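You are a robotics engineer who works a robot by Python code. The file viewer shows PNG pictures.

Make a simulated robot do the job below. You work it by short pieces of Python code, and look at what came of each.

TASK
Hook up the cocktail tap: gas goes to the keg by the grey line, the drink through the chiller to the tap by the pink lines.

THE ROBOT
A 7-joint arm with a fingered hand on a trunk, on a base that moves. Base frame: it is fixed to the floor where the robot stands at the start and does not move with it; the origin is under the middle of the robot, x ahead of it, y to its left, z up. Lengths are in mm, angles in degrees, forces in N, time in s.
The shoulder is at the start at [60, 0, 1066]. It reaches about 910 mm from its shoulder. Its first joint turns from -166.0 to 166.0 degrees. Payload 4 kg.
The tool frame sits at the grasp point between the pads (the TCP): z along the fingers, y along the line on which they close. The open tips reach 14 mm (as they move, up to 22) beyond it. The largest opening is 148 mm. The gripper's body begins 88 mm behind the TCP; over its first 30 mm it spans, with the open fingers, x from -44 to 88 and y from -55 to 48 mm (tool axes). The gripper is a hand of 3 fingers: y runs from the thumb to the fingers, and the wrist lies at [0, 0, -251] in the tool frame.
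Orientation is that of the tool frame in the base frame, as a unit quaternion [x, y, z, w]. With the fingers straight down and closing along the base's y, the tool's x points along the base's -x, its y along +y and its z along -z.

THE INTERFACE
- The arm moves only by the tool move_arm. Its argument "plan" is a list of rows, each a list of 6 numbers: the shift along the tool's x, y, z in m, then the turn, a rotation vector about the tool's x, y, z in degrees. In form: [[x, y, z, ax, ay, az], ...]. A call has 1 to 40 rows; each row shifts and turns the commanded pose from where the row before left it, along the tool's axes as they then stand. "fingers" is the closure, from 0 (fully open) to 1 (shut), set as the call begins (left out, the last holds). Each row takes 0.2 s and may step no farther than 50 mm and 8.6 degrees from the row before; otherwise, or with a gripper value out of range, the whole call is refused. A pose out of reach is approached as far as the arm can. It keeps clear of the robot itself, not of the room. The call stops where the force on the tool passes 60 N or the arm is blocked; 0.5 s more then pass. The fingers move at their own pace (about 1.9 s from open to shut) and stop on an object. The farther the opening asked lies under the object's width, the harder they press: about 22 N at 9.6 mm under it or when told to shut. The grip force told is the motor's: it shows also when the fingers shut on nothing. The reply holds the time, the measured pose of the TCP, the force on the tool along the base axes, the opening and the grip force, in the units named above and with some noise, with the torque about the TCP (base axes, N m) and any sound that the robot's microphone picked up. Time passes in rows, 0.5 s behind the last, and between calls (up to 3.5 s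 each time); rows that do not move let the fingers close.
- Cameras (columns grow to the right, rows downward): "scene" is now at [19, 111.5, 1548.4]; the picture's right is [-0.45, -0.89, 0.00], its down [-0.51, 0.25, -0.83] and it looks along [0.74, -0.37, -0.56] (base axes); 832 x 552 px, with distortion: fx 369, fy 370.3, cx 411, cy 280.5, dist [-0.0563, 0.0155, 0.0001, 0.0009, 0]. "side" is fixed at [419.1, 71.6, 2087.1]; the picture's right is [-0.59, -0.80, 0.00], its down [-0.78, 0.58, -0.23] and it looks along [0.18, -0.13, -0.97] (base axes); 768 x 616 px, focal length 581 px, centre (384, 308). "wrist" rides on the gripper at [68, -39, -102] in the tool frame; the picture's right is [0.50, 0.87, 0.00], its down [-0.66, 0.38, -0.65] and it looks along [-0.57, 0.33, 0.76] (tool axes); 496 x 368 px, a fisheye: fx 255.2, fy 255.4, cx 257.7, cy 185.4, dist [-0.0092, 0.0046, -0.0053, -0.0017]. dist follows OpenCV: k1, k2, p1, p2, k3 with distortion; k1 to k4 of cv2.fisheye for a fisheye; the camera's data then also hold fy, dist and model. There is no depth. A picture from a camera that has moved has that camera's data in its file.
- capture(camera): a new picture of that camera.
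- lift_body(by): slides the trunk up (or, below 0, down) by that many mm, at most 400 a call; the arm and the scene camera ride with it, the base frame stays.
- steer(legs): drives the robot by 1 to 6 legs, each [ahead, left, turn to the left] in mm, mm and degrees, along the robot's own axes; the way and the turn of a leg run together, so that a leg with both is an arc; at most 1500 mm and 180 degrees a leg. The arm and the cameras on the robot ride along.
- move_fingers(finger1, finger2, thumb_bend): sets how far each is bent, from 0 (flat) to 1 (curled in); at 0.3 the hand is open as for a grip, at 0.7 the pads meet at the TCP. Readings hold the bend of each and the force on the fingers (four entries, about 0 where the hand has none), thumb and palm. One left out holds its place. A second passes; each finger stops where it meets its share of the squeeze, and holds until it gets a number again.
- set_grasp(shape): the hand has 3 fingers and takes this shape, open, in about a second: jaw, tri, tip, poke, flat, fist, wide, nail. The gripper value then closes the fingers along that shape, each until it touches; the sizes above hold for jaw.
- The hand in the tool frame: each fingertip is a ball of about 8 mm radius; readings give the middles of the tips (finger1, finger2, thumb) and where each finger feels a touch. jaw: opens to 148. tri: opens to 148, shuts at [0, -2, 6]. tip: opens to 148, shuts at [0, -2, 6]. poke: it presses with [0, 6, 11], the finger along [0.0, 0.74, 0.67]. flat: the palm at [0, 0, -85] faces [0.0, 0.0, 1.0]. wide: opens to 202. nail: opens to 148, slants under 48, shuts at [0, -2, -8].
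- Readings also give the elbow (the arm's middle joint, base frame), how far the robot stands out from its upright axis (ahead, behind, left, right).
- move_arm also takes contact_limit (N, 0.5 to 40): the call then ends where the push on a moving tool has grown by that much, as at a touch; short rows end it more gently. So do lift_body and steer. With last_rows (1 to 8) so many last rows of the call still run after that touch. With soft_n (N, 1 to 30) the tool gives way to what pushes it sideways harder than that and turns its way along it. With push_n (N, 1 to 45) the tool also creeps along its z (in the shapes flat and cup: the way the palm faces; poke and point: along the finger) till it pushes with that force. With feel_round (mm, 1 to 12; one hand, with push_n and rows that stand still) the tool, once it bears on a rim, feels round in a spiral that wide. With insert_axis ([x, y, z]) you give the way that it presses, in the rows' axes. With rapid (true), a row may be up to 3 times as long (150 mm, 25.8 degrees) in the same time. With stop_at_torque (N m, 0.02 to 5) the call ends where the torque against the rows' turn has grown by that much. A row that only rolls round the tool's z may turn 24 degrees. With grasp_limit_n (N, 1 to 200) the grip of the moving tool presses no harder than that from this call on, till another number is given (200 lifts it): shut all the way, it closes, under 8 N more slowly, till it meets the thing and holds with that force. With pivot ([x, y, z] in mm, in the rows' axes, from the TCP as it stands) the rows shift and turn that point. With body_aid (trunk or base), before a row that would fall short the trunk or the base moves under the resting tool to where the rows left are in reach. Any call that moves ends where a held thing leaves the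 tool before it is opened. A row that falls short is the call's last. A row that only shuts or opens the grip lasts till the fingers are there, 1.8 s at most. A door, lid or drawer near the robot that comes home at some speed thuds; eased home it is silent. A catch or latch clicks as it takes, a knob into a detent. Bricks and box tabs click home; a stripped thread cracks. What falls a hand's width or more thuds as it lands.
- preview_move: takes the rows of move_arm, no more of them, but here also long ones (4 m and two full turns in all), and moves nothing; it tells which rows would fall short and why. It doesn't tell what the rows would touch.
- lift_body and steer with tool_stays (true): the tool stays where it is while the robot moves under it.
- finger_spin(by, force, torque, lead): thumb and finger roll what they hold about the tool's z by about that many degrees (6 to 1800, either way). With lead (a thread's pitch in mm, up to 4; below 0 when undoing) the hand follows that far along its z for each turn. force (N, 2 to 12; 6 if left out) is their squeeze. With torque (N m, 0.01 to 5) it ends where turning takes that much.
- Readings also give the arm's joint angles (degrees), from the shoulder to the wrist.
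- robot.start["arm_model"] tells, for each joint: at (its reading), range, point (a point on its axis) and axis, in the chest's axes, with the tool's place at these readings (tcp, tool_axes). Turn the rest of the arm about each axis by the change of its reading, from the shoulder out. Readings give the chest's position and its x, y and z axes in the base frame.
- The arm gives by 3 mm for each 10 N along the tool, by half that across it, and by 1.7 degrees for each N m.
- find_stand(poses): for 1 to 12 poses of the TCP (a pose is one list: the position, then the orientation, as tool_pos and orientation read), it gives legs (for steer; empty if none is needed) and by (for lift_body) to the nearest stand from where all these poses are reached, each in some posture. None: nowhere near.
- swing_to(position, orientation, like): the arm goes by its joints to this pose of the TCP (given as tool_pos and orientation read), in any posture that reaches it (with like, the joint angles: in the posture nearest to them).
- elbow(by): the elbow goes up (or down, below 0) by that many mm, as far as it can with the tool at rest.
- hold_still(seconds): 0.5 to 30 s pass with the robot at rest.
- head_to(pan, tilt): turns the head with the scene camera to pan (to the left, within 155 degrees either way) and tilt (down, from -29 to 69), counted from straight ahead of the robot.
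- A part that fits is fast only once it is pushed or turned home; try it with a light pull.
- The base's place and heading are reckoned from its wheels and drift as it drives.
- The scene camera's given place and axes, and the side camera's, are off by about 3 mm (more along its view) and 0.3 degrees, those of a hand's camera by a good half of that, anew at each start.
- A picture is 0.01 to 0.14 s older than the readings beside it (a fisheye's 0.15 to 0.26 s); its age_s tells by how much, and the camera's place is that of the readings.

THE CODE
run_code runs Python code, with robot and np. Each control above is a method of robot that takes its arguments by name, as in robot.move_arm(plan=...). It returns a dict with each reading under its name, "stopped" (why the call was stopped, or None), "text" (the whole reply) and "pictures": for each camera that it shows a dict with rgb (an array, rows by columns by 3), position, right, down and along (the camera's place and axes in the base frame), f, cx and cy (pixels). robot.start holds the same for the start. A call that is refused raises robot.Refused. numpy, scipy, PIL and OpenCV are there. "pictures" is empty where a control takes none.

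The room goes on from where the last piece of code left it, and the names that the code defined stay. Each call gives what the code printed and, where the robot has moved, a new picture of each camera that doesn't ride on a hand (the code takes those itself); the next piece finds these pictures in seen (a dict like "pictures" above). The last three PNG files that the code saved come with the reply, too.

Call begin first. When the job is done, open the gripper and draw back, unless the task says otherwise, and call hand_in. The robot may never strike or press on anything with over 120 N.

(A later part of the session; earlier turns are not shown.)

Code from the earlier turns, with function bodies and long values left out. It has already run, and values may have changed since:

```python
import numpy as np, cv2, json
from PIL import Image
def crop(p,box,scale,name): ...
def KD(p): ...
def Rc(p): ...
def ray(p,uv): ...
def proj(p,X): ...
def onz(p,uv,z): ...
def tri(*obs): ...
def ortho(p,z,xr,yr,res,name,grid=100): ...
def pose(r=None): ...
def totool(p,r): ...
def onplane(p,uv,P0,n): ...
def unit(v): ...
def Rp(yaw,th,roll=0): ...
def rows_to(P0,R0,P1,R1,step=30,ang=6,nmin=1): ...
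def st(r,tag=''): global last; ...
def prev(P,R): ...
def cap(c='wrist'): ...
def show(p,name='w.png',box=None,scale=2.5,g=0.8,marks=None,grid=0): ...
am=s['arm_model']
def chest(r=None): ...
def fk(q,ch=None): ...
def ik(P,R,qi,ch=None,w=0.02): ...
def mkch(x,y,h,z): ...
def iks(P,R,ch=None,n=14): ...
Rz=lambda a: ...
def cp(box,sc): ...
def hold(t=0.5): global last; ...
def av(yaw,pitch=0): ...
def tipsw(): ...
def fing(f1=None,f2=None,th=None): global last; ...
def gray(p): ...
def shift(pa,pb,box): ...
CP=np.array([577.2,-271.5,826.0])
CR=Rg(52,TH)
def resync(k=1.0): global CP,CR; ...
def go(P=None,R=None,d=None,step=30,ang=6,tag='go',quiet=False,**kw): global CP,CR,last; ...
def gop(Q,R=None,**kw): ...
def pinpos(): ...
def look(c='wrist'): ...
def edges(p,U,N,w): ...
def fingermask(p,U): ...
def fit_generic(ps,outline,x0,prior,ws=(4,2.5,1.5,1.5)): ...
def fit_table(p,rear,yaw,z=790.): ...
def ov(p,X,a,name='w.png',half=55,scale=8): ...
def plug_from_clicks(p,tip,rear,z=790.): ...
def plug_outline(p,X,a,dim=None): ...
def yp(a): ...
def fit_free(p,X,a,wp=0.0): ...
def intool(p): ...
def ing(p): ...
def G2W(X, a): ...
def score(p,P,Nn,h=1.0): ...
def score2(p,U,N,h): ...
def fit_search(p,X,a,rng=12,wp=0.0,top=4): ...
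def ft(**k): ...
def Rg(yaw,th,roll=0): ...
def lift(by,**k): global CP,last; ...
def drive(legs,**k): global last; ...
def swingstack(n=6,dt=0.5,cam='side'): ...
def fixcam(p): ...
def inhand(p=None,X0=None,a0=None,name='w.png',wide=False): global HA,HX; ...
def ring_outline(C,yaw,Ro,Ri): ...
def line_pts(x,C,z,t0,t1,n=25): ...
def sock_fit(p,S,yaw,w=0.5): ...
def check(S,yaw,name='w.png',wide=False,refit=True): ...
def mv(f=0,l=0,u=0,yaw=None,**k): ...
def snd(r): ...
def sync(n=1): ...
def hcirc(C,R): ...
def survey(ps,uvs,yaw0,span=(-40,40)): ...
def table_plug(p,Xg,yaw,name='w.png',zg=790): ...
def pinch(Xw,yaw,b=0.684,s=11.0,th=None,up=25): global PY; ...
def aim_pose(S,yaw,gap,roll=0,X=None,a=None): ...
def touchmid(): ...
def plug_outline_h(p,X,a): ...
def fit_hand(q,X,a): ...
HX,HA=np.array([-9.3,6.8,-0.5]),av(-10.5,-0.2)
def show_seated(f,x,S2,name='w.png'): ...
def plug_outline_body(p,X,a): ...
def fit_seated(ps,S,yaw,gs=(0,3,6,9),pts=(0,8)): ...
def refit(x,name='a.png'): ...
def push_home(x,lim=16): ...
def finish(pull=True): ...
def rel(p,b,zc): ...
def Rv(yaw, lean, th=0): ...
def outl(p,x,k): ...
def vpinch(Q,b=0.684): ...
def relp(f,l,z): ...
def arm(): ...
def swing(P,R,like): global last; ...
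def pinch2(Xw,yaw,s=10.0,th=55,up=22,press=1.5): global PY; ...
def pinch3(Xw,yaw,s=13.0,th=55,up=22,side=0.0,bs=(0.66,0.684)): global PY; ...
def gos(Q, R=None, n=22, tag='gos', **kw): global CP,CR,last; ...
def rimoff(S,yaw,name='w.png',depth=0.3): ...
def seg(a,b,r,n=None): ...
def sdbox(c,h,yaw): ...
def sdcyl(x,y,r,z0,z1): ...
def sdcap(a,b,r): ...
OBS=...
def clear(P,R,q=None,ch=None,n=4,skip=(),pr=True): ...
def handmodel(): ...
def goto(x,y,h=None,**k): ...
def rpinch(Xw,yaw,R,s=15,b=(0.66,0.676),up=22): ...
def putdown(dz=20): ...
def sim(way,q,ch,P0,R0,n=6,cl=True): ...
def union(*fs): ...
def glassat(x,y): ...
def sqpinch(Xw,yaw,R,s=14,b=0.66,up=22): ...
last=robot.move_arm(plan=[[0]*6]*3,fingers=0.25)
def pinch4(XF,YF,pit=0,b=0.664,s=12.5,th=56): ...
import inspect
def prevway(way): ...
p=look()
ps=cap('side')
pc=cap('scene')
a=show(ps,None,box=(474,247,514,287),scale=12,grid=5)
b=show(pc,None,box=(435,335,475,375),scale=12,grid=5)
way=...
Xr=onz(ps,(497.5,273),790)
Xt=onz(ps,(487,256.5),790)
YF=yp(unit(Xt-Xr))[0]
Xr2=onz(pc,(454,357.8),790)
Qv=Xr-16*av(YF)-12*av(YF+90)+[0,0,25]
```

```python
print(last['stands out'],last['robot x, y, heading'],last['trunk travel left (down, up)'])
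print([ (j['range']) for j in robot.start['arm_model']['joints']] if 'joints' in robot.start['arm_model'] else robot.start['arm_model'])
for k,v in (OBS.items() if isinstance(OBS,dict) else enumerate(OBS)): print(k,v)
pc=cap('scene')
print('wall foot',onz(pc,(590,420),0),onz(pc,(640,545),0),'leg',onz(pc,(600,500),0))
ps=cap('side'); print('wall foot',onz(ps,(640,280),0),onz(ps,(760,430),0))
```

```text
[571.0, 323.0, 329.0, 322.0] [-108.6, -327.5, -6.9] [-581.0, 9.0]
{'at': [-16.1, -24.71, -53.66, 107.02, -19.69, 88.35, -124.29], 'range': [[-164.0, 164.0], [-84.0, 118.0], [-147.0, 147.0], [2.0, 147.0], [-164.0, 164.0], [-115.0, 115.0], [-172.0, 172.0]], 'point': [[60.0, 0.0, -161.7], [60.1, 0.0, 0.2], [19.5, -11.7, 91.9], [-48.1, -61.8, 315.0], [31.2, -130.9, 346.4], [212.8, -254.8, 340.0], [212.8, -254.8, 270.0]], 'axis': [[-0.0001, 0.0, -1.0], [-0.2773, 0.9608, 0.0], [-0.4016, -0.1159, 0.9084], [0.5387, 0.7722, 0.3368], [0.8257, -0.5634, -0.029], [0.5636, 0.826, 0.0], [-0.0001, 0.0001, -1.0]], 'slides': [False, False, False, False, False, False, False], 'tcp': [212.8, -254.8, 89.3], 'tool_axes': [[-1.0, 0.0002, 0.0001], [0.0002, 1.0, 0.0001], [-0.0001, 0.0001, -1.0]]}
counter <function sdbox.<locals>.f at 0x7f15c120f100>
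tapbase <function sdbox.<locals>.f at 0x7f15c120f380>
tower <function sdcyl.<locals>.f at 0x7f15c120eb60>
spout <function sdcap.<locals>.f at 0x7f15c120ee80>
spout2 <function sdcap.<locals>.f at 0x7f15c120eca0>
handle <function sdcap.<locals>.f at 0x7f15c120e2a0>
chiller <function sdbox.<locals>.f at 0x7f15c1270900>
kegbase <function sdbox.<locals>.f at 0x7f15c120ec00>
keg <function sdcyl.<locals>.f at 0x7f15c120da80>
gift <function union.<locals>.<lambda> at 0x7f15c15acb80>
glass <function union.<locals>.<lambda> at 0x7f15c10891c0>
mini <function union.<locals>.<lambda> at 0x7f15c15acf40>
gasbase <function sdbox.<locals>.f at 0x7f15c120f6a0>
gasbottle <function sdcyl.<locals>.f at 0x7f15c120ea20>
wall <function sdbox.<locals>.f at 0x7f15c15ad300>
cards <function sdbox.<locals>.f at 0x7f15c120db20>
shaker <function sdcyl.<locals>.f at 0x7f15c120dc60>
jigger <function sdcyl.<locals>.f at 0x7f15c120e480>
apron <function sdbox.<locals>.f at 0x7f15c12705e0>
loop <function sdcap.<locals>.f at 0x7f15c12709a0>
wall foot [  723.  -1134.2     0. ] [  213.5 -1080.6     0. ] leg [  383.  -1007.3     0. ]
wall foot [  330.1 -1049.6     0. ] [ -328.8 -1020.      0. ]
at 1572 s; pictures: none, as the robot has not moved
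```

```python
goto(-50,-490,tool_stays=True); print(last['joint angles'],last['elbow'],pinpos()); snd(last)
ps=cap('side'); pc=cap('scene')
print(onz(ps,(497.5,273),790))
way=[(Qv+[-10,0,25],Rp(YF,56)),(Qv,Rp(YF,56)),(Xr+12*av(YF),Rp(YF,56)),([560,-350,850],Rp(-3,56)),([440,-250,870],Rp(-3,52)),([480,-143,833],Rp(-5,45)),([480,-143,833],Rp(-5,56))]
prevway(way); sim(way,np.array(last['joint angles']),chest(),CP,CR);
```

```text
base [-46.9, -489.7, -7.1] tool [450.4, -373.6, 932.7] stop None ff [0.0, 0.0, 0.1, 0.1, 0.0, 0.0]
[10.1, 54.8, 52.2, 141.7, -139.2, 81.2, -34.3] [295.5, -555.0, 1321.8] [ 450.2 -373.6  921.7]
[ 573.  -369.9  790. ]
every row is in reach
fingertips at the last pose, as now bent (base frame): [[476.0, -167.0, 830.0], [480.0, -121.0, 830.0], [432.0, -140.0, 843.0]]
[ 546. -380.  840.] [ -72.  118.   19.  139. -164.   32.   74.] 104.1 el [ 218. -402. 1394.] wr [ 350. -327. 1106.] d 382.0   f1-apron 53, f2-apron 53, thumb-counter 59
[ 556. -380.  815.] [ -71.  118.   19.  139. -164.   30.   73.] 126.2 el [ 220. -406. 1394.] wr [ 355. -333. 1108.] d 384.0   f1-apron 28, f2-apron 28, thumb-counter 34
[ 585. -371.  790.] [ -70.  118.   19.  136. -164.   26.   70.] 154.8 el [ 223. -412. 1394.] wr [ 370. -339. 1114.] d 394.0   f1-apron 3, f2-apron 3, thumb-counter 9
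[ 560 -350  850] [ -73.  118.   19.  136. -164.   29.   71.] 101.9 el [ 216. -398. 1394.] wr [ 359. -314. 1114.] d 395.0   f1-apron 13, f2-apron 13, thumb-counter 19
[ 440 -250  870] [ -94.  118.   17.  146. -164.   38.   89.] 47.7 el [ 168. -332. 1394.] wr [ 245. -247. 1090.] d 348.0   f2-tapbase 60, f1-apron 76, f2-apron 76
[ 480 -143  833] [ -96.  118.   16.  134. -146.   25.   70.] 110.9 el [ 164. -328. 1394.] wr [ 282. -196. 1121.] d 406.0   f1-tapbase 32, f2-tapbase 32, f2-chiller 34
[ 480 -143  833] [ -99.  118.   16.  137. -156.   34.   82.] 126.6 el [ 156. -321. 1394.] wr [ 258. -197. 1112.] d 391.0   f1-tapbase 32, f2-tapbase 32, f2-chiller 35
at 1576 s; pictures: scene, side
```

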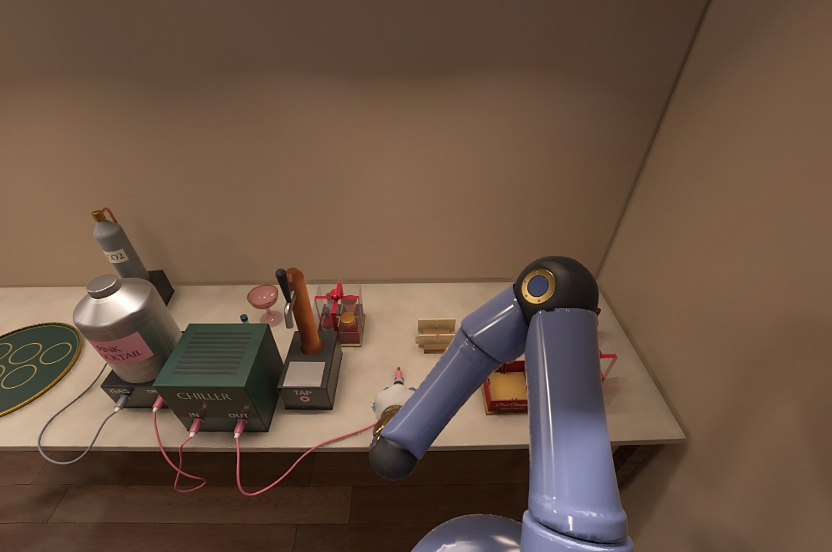

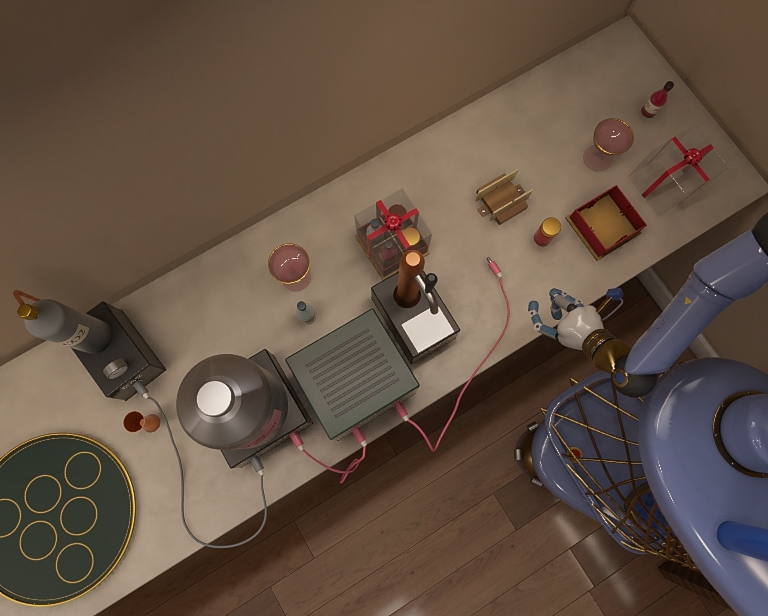

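```python
import dis
def gl(fn):
    out=set()
    def rec(c):
        for i in dis.get_instructions(c):
            if i.opname=='LOAD_GLOBAL': out.add(i.argval)
        for k in c.co_consts:
            if hasattr(k,'co_code'): rec(k)
    rec(fn.__code__); return out
allg=set()
for n_,fn_ in list(globals().items()):
    if inspect.isfunction(fn_) and n_!='gl': allg|=gl(fn_)
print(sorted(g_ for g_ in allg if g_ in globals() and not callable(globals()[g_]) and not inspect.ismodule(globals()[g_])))
```

```text
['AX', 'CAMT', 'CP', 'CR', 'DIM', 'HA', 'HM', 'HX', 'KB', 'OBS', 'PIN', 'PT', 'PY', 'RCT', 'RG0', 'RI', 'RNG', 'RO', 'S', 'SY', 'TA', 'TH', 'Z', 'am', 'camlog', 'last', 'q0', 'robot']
at 1576 s; pictures: none, as the robot has not moved
```

```python
q0=np.array(am['at'],float)
print(fk(np.array(last['joint angles']))[0], last['tool_pos'])
sim(way,np.array(last['joint angles']),chest(),CP,CR);
gop(Qv+[-10,0,30],Rp(YF,56),step=15,contact_limit=4); print(last['joint angles'])
gop(Qv+[0,0,4],step=6,contact_limit=3); print(last['joint angles'])
p=look(); f=fixcam(p); show(f,'w.png',scale=2.4,marks=proj(f,plug_outline(f,Xr,av(YF))[0]),grid=20);
```

```text
[ 450.  -374.8  931.9] [450.4, -373.6, 932.7]
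[ 546. -380.  840.] [   8.   68.   42.  121. -151.   72.  -39.] 0.0 el [ 328. -557. 1247.] wr [ 340. -355.  991.] d 390.0   f1-apron 53, f2-apron 53, thumb-counter 59
[ 556. -380.  815.] [   7.   72.   40.  117. -153.   71.  -39.] 0.0 el [ 335. -553. 1224.] wr [ 350. -355.  966.] d 409.0   f1-apron 28, f2-apron 28, thumb-counter 34
[ 585. -371.  790.] [   5.   76.   39.  108. -154.   67.  -41.] 0.0 el [ 342. -542. 1199.] wr [ 379. -347.  941.] d 447.0   f1-apron 3, f2-apron 3, thumb-counter 9
[ 560 -350  850] [   6.   67.   43.  118. -150.   68.  -42.] 0.0 el [ 328. -545. 1252.] wr [ 353. -339. 1001.] d 403.0   f1-apron 13, f2-apron 13, thumb-counter 19
[ 440 -250  870] [  -8.   67.   53.  126. -133.   84.  -38.] 0.0 el [ 328. -463. 1256.] wr [ 244. -240. 1035.] d 365.0   f2-tapbase 60, f1-apron 76, f2-apron 76
[ 480 -143  833] [ -19.   76.   55.   98. -123.   76.  -53.] 0.0 el [ 328. -396. 1204.] wr [ 306. -128. 1021.] d 489.0   f1-tapbase 32, f2-tapbase 32, f2-chiller 34
[ 480 -143  833] [ -24.   78.   50.   99. -132.   84.  -44.] 0.0 el [ 321. -371. 1192.] wr [ 273. -125.  984.] d 483.0   f1-tapbase 32, f2-tapbase 32, f2-chiller 35
go P [547.4, -379.0, 855.5] err [ 1.5  1.  -0.5] [-0.1  0.  -0.2] F [-0.1, 0.3, -0.4] ff [0.0, 0.0, 0.0, 0.0, 0.0, 0.0] stop None
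[8.2, 67.3, 42.3, 120.9, -149.9, 71.5, -39.7]
go P [556.6, -379.6, 829.4] err [ 0.7  0.4 -0.6] [-0.1  0.  -0.2] F [-0.3, -0.6, 0.6] ff [0.0, 0.0, 0.0, 0.0, 0.1, 0.0] stop None
[6.8, 71.0, 39.9, 116.8, -152.3, 70.6, -39.0]
at 1584 s; pictures: scene, side, w.png
```

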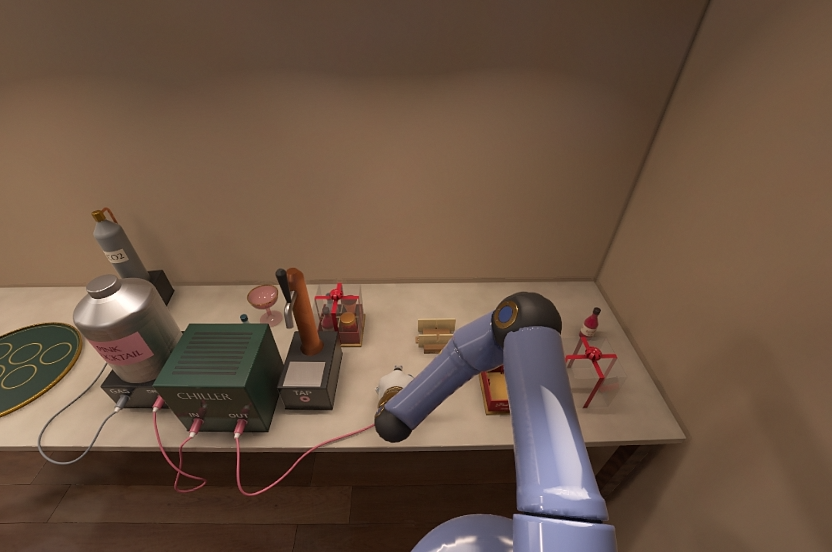

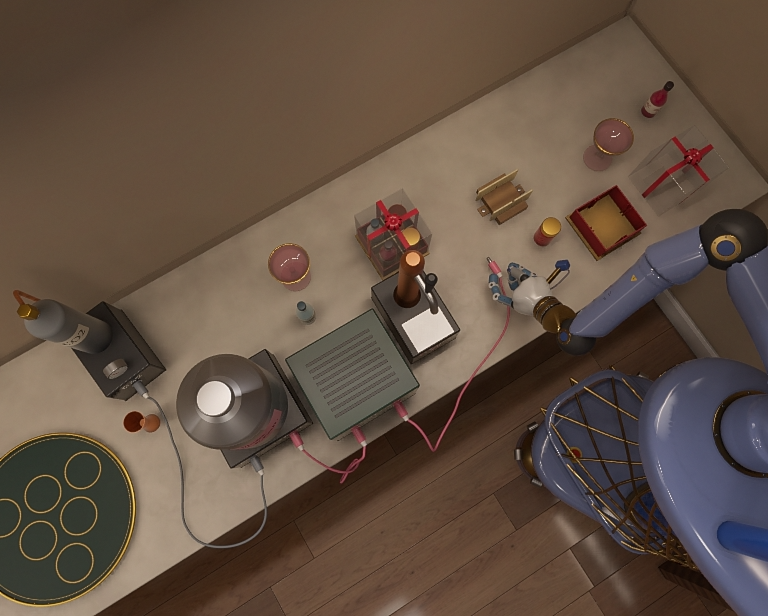

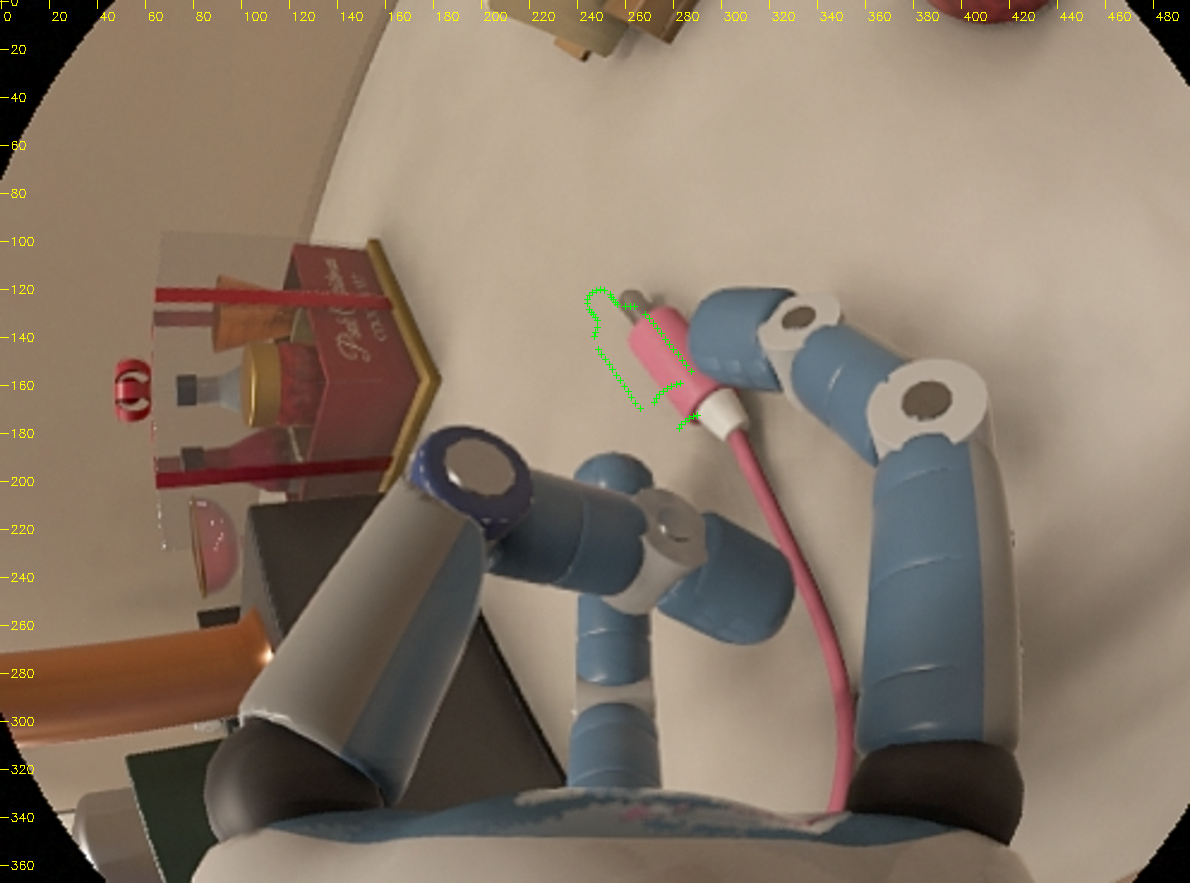

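```python
Xr=onz(f,(293,167),790); Xt=onz(f,(262.5,124),790); YF=yp(unit(Xt-Xr))[0]; print(Xr,Xt,YF)
Qv=Xr-16*av(YF)-12*av(YF+90)+[0,0,25]
gop(Qv,Rp(YF,56),step=5,contact_limit=3)
p=look(); f=fixcam(p)
Xf,af,ef,sc=fit_search(f,Xr,av(YF)); print(Xf,yp(af),ef,sc)
XT,YT,et=fit_table(f,Xf,yp(af)[0]); print(XT,YT,et)
ov(f,XT,av(YT));
```

```text
[ 563.  -376.5  790. ] [ 603.7 -383.2  790. ] -9.440272527218792
go P [547.1, -384.7, 825.4] err [ 1.7  1.  -0.6] [0.1 0.1 0. ] F [0.4, 0.0, 0.0] ff [0.1, 0.0, 0.0, 0.0, 0.1, 0.0] stop None
[ 560.7 -378.2  789.5] [-6.   1.1] 0.01726710025127562 1.3663544403933425
[ 560.4 -378.3  790. ] -5.570532677965798 0.23095032596593118
at 1585 s; pictures: scene, side, w.png
```

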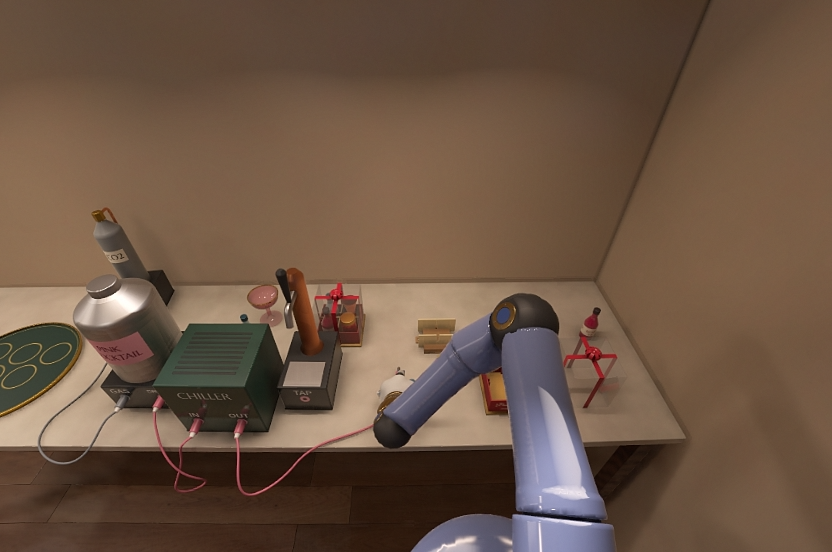

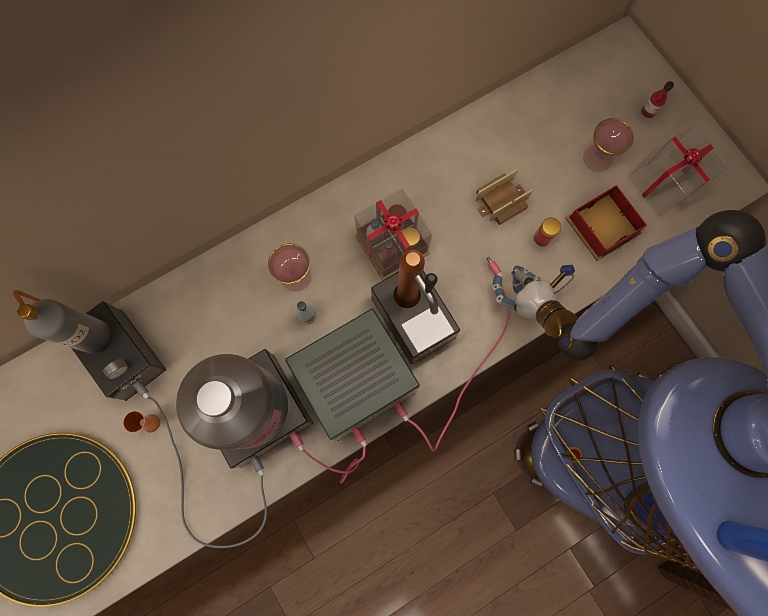

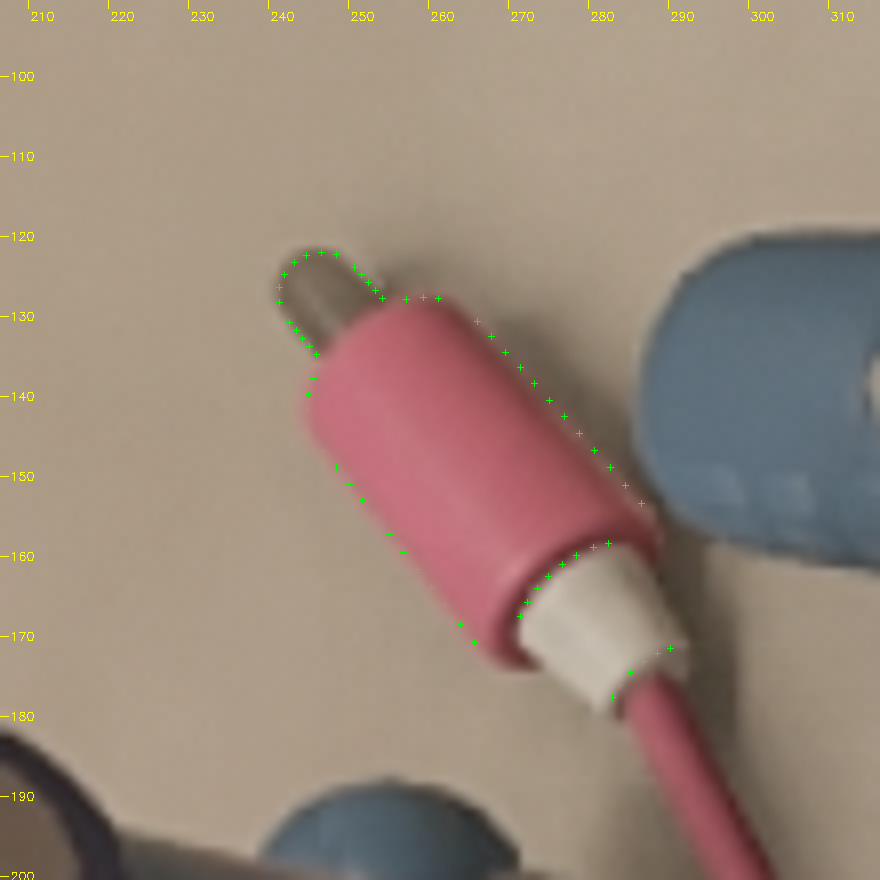

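```python
pinch4(XT,-5.8,0,b=0.664); print(last['joint angles'])
```

```text
fing [0.62, 0.62, 1.0] [[20.7, 10.7, 6.3], [-20.6, 10.9, 6.0], [0.2, 27.8, -38.3]] ff [0.0, 0.0, 0.0, 0.1, 0.1, 0.0] grip 0.1 F [0.1, -0.2, 0.0]
go P [573.1, -379.5, 800.4] err [0.1 0.1 8.4] [-0.2  0.1  0.2] F [-0.1, 0.0, 2.2] ff [0.4, 1.5, 0.0, 0.0, 0.1, 0.1] stop stopped in row 16: the force on the tool changed by as much as was asked; the commanded pose now lies on the row's line, as far along as the tool got
[[22.1, 19.2, 10.0], [-22.4, 17.6, 11.3], None] [ 572.9 -379.5  789.4]
go P [574.2, -379.8, 800.6] err [ 1.1 -0.3 -0.6] [ 0.1 -0.  -0.2] F [0.6, 0.2, 1.5] ff [0.0, 1.4, 0.0, 0.1, 0.0, 0.0] stop stopped in row 1: the held thing left the tool; the commanded pose is now the measured one
[0.0, 0.1, 0.0, 0.0, 0.1, 0.1]
fing [0.66, 0.66, 1.0] [[14.5, 7.0, 5.7], [-13.6, 7.3, 6.3], [0.2, 27.8, -38.3]] ff [6.9, 7.0, 0.0, 0.1, 0.1, 0.1] grip 7.2 F [-0.2, -0.4, -1.0]
[[8.9, 7.7, 7.0], [-9.0, 8.0, 7.6], None]
go P [572.8, -379.5, 813.1] err [-1.4  0.3  0.5] [-0.2  0.   0.3] F [0.0, 0.2, -0.5] ff [6.9, 7.2, 0.0, 0.1, 0.0, 0.0] stop None
[[14.5, 7.0, 5.7], [-13.6, 7.3, 6.3], [0.2, 27.8, -38.3]] [[9.1, 8.2, 7.1], [-9.5, 7.8, 6.7], None]
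t 1599.0 in hand: rear [-10.3   1.2  -0.1] yaw,pitch [-2.3  0.1] tip [32.7 -0.6  0. ] res 0.123 score 1.29 ff [6.8, 7.0]
[6.3, 72.8, 38.1, 112.9, -154.6, 67.4, -39.5]
at 1599 s; pictures: scene, side, w.png
```

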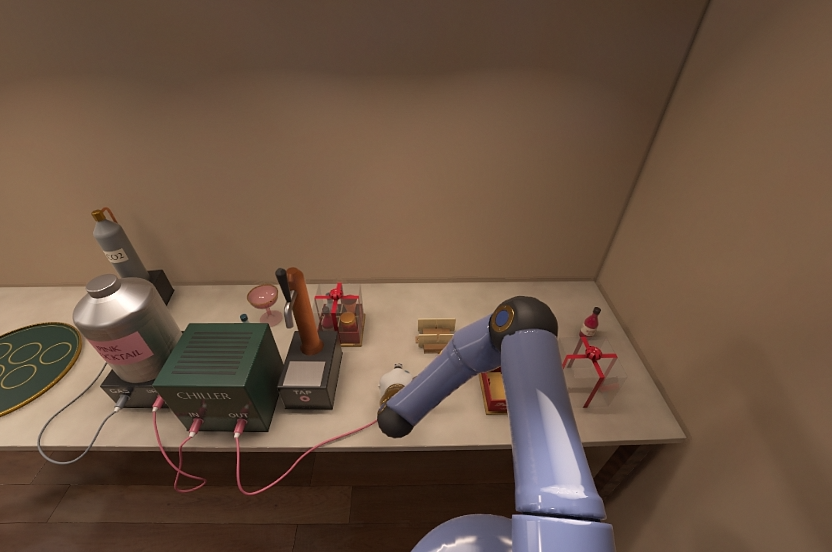

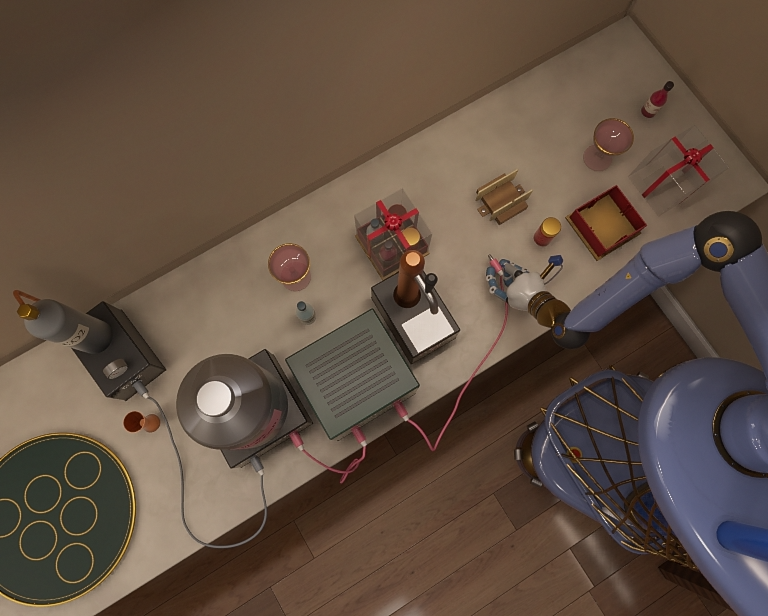

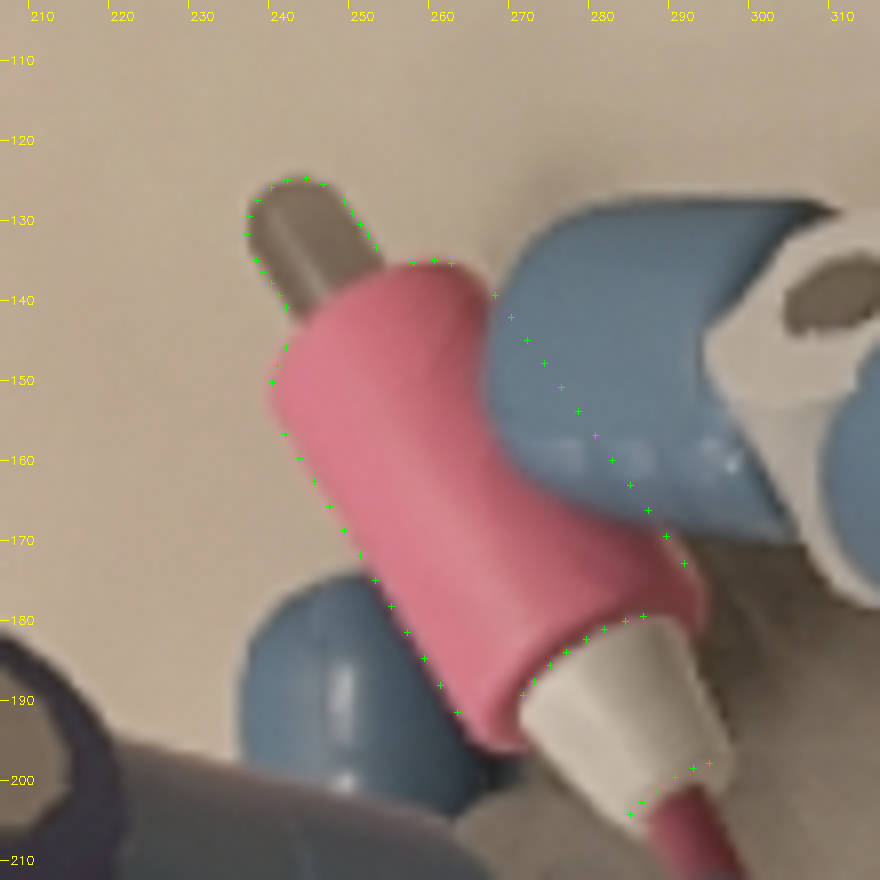

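```python
S0=onz(seen['scene'],(305.3,398.3),831); print(S0)
gos([520,-370,845],Rp(-5,56),n=8)
gos([430,-280,865],Rp(-5,55),n=12)
gos([428,-150,880],Rp(-5,54),n=12); print(last['joint angles'])
p1=look(); inhand(p1,X0=HX,a0=HA,name=None); fa=fixcam(p1); show(fa,'w.png',scale=2.4,grid=20,marks=[proj(fa,S0)]);
```

```text
[ 516.3 -148.3  831. ]
gos P [520.9, -371.8, 858.0] err [ 0.7 -1.8  2. ] [-0.2  0.1 -0.3] ff [6.9, 7.0] tips [[14.5, 7.0, 5.7], [-13.6, 7.3, 6.3]] stop None
gos P [430.1, -280.9, 877.9] err [-0.3 -0.9  1.9] [-0.2  0.   0.1] ff [6.7, 7.1] tips [[14.5, 7.0, 5.7], [-13.6, 7.3, 6.3]] stop None
gos P [426.4, -151.3, 891.8] err [-2.2 -1.3  0.8] [0.1 0.  0.3] ff [6.7, 7.0] tips [[14.5, 7.0, 5.7], [-13.6, 7.3, 6.3]] stop None
[-21.9, 72.3, 57.0, 111.0, -125.8, 90.4, -42.2]
t 1607.2 in hand: rear [-10.6   0.7   0.2] yaw,pitch [-2.4  1.1] tip [32.3 -1.1  1. ] res 0.048 score 1.39 ff [6.9, 7.0]
at 1607 s; pictures: scene, side, w.png
```

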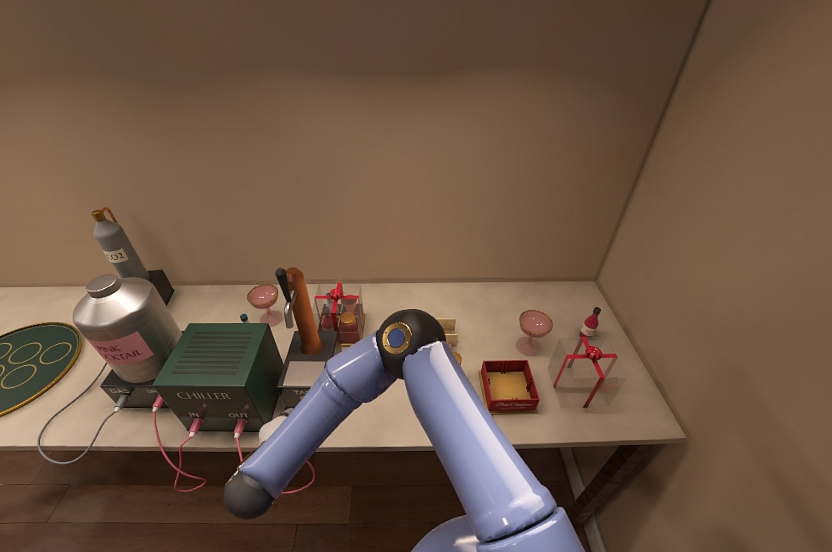

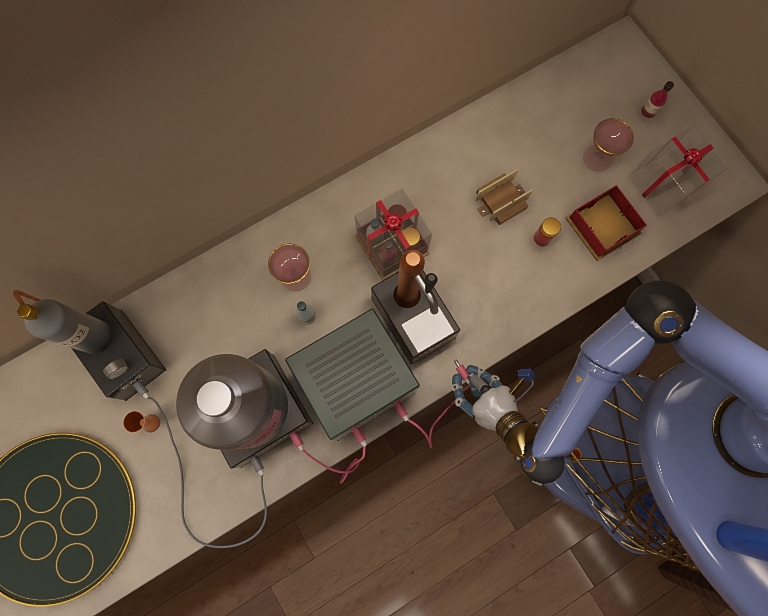

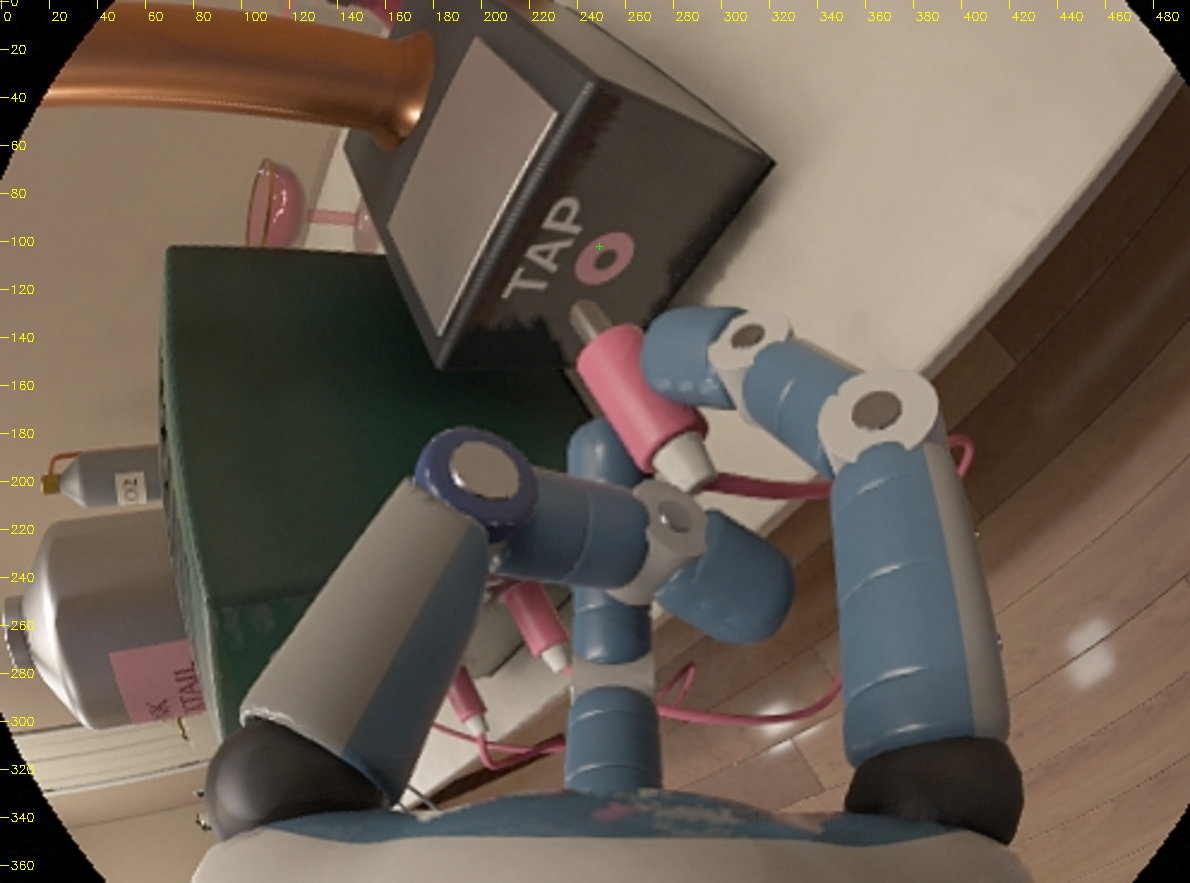

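```python
r=gos([440,-122,850],Rp(-5,55),n=8); p2=look(); fb=fixcam(p2)
r=gos([446,-160,836],Rp(-4,55),n=8); p3=look(); fc=fixcam(p3)
S0=onz(fa,(251.3,107),831); print(S0)
ims=[]
for f in (fa,fb,fc):
    c=proj(f,S0); print(c); ims.append(show(f,None,box=(c[0]-45,c[1]-45,c[0]+45,c[1]+45),scale=5,marks=[c],grid=10)[:440,:440])
Image.fromarray(np.hstack(ims)).save('w.png')
```

```text
gos P [440.3, -124.0, 862.4] err [-0.1 -2.   1.4] [-0.   0.   0.1] ff [6.8, 7.0] tips [[14.5, 7.0, 5.7], [-13.6, 7.3, 6.3]] stop None
gos P [445.1, -161.3, 848.8] err [-1.3 -1.3  1.8] [ 0.1 -0.1  0.1] ff [6.8, 7.0] tips [[14.5, 7.0, 5.7], [-13.6, 7.3, 6.3]] stop None
[ 511.4 -146.4  831. ]
[251.3 107. ]
[248.8  78.6]
[215.9 122.9]
at 1612 s; pictures: scene, side, w.png
```

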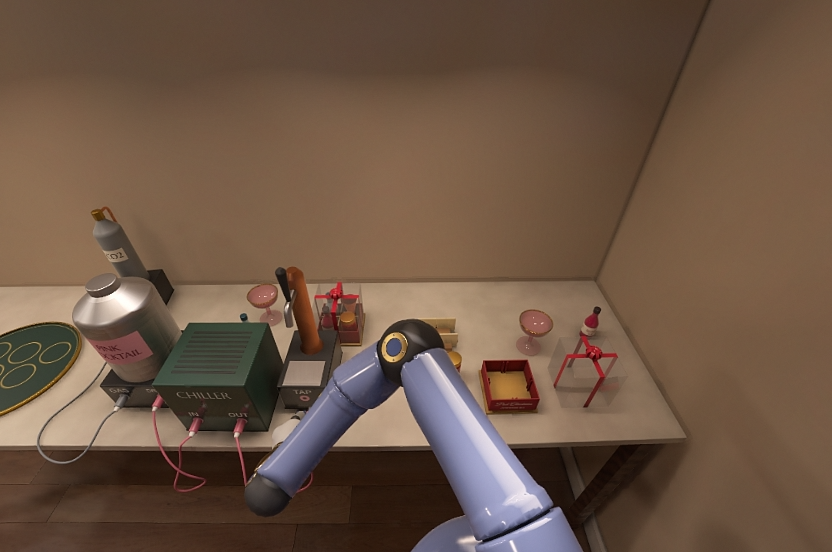

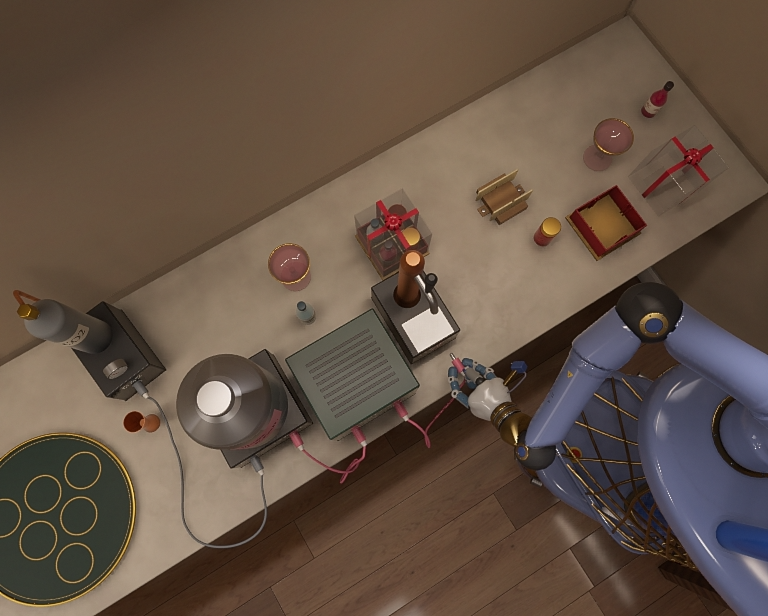

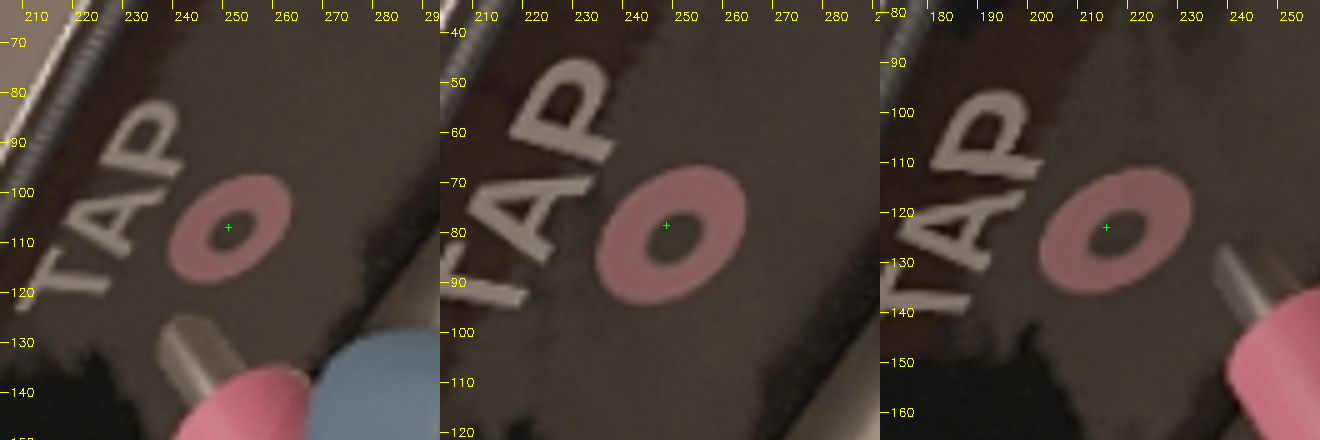

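```python
S,SYm=survey([fa,fb,fc],[(251.7,107.6),(250.3,81),(218,124.3)],-5.0); print(S,SYm)
SY=SYm if abs(SYm+5)<4 else -5.
inhand(p3,X0=HX,a0=HA,name=None)
Q,R=aim_pose(S,SY,8); print(Q, SY)
r=gos(Q,R,n=8); print(last['joint angles'])
S2,d=check(S,SY)
```

```text
ring [ 514.1 -144.2  826.7] [0.6 0.3 0.4] [ 513.  -144.6  827.5   -5.5] 0.25
 edge [-1.6 -6.7] 0.07
 edge [-3.2 -7.1] 0.04
 edge [-2.9 -7.1] 0.08
[ 513.  -144.6  827.5] -7.068090401715634
t 1612.0 in hand: rear [-10.8   0.5   0.5] yaw,pitch [-1.9  0.6] tip [32.1 -0.9  0.9] res 0.085 score 1.26 ff [6.9, 7.0]
[ 470.3 -139.5  826.9] -7.068090401715634
gos P [469.0, -139.9, 840.3] err [-1.8 -0.4  2.4] [-0.  -0.1  0.1] ff [6.9, 7.0] tips [[14.5, 7.0, 5.7], [-13.6, 7.3, 6.3]] stop None
[-23.9, 79.7, 51.9, 99.5, -131.5, 85.1, -44.6]
t 1614.4 in hand: rear [-10.9   0.4   0.5] yaw,pitch [-1.8  0.6] tip [32.1 -0.9  1. ] res 0.042 score 1.26 ff [6.9, 6.9]
  socket [ 511.9 -146.1  829. ] 1.65 0.21 tip-socket (fwd,left,up) [-7.1  1.7 -1.4] axis [ 0.3 -0. ] F [0.5, -0.3, -0.2]
at 1614 s; pictures: scene, side, w.png
```

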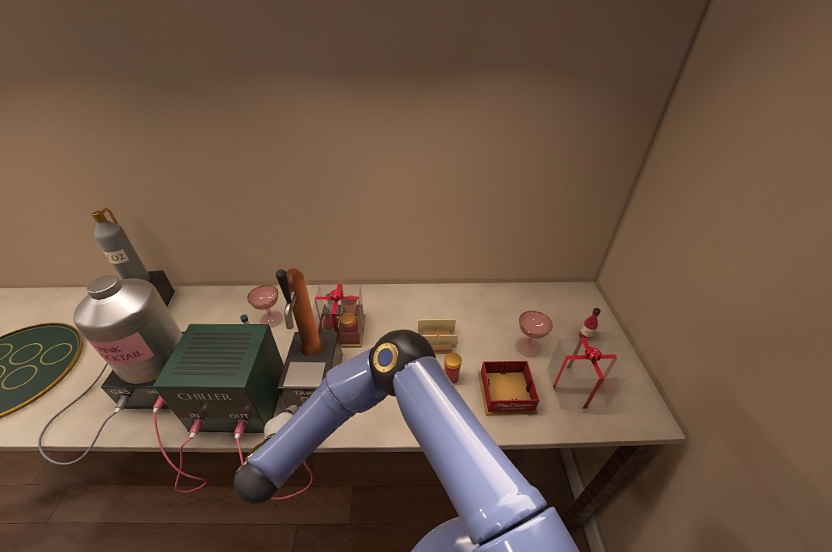

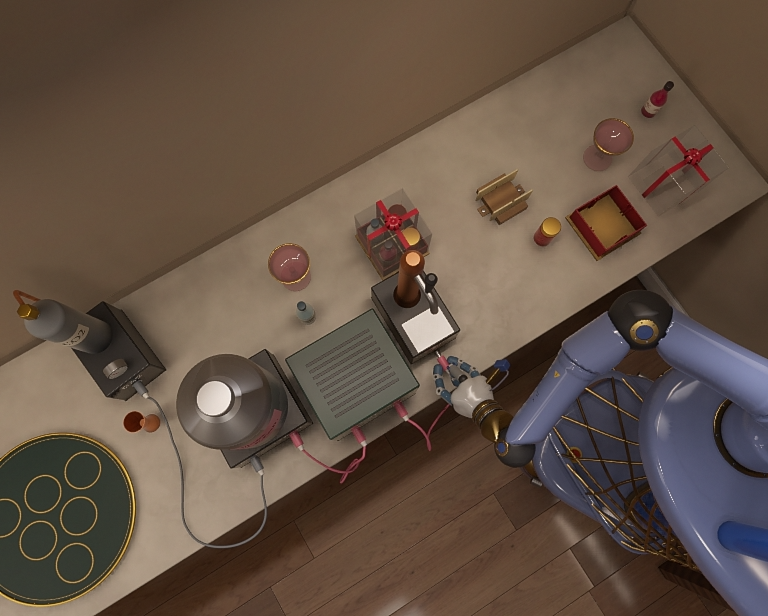

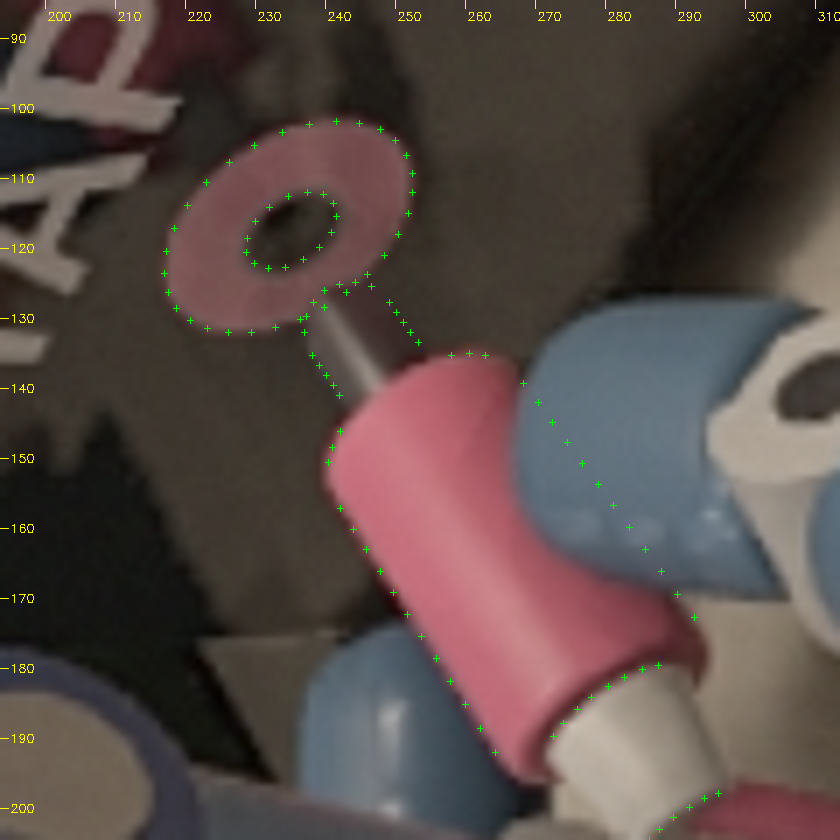

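```python
for pp in (p1,p2,p3,look()):
    print(sock_fit(pp,np.array([511,-147,830.]),SY,w=0.02))
S=np.array([511,-146.8,830.2]); SY=-6.7
Q,R=aim_pose(S,SY,4); r=gop(Q+[0,0,0.5],R,step=1.5,contact_limit=3)
S2,d=check(S,SY)
```

```text
(array([ 511.2, -146. ,  830.3]), np.float64(1.7216084844974726), np.float64(0.12407481821614334))
(array([ 509.1, -145.6,  830.7]), np.float64(1.7297637657111828), np.float64(0.13407672536211684))
(array([ 510.6, -145.9,  829.3]), np.float64(1.7144994923785857), np.float64(0.07968567919813077))
(array([ 511.8, -146.1,  829. ]), np.float64(1.6466778328687341), np.float64(0.21566449442098382))
go P [470.2, -142.1, 841.4] err [-2.6  0.3  0.4] [-0.1 -0.1  0.3] F [0.3, -0.5, 0.5] ff [6.8, 7.0, 0.1, 0.0, 0.1, 0.1] stop None
t 1616.7 in hand: rear [-10.5   0.9  -0.2] yaw,pitch [-2.5  1.5] tip [32.5 -1.   1. ] res 0.041 score 1.29 ff [6.8, 6.9]
  socket [ 511.4 -146.9  829.5] 1.5 0.21 tip-socket (fwd,left,up) [-4.   0.2  1.3] axis [-0.3  1. ] F [-0.2, -0.3, -0.5]
at 1617 s; pictures: scene, side, w.png
```

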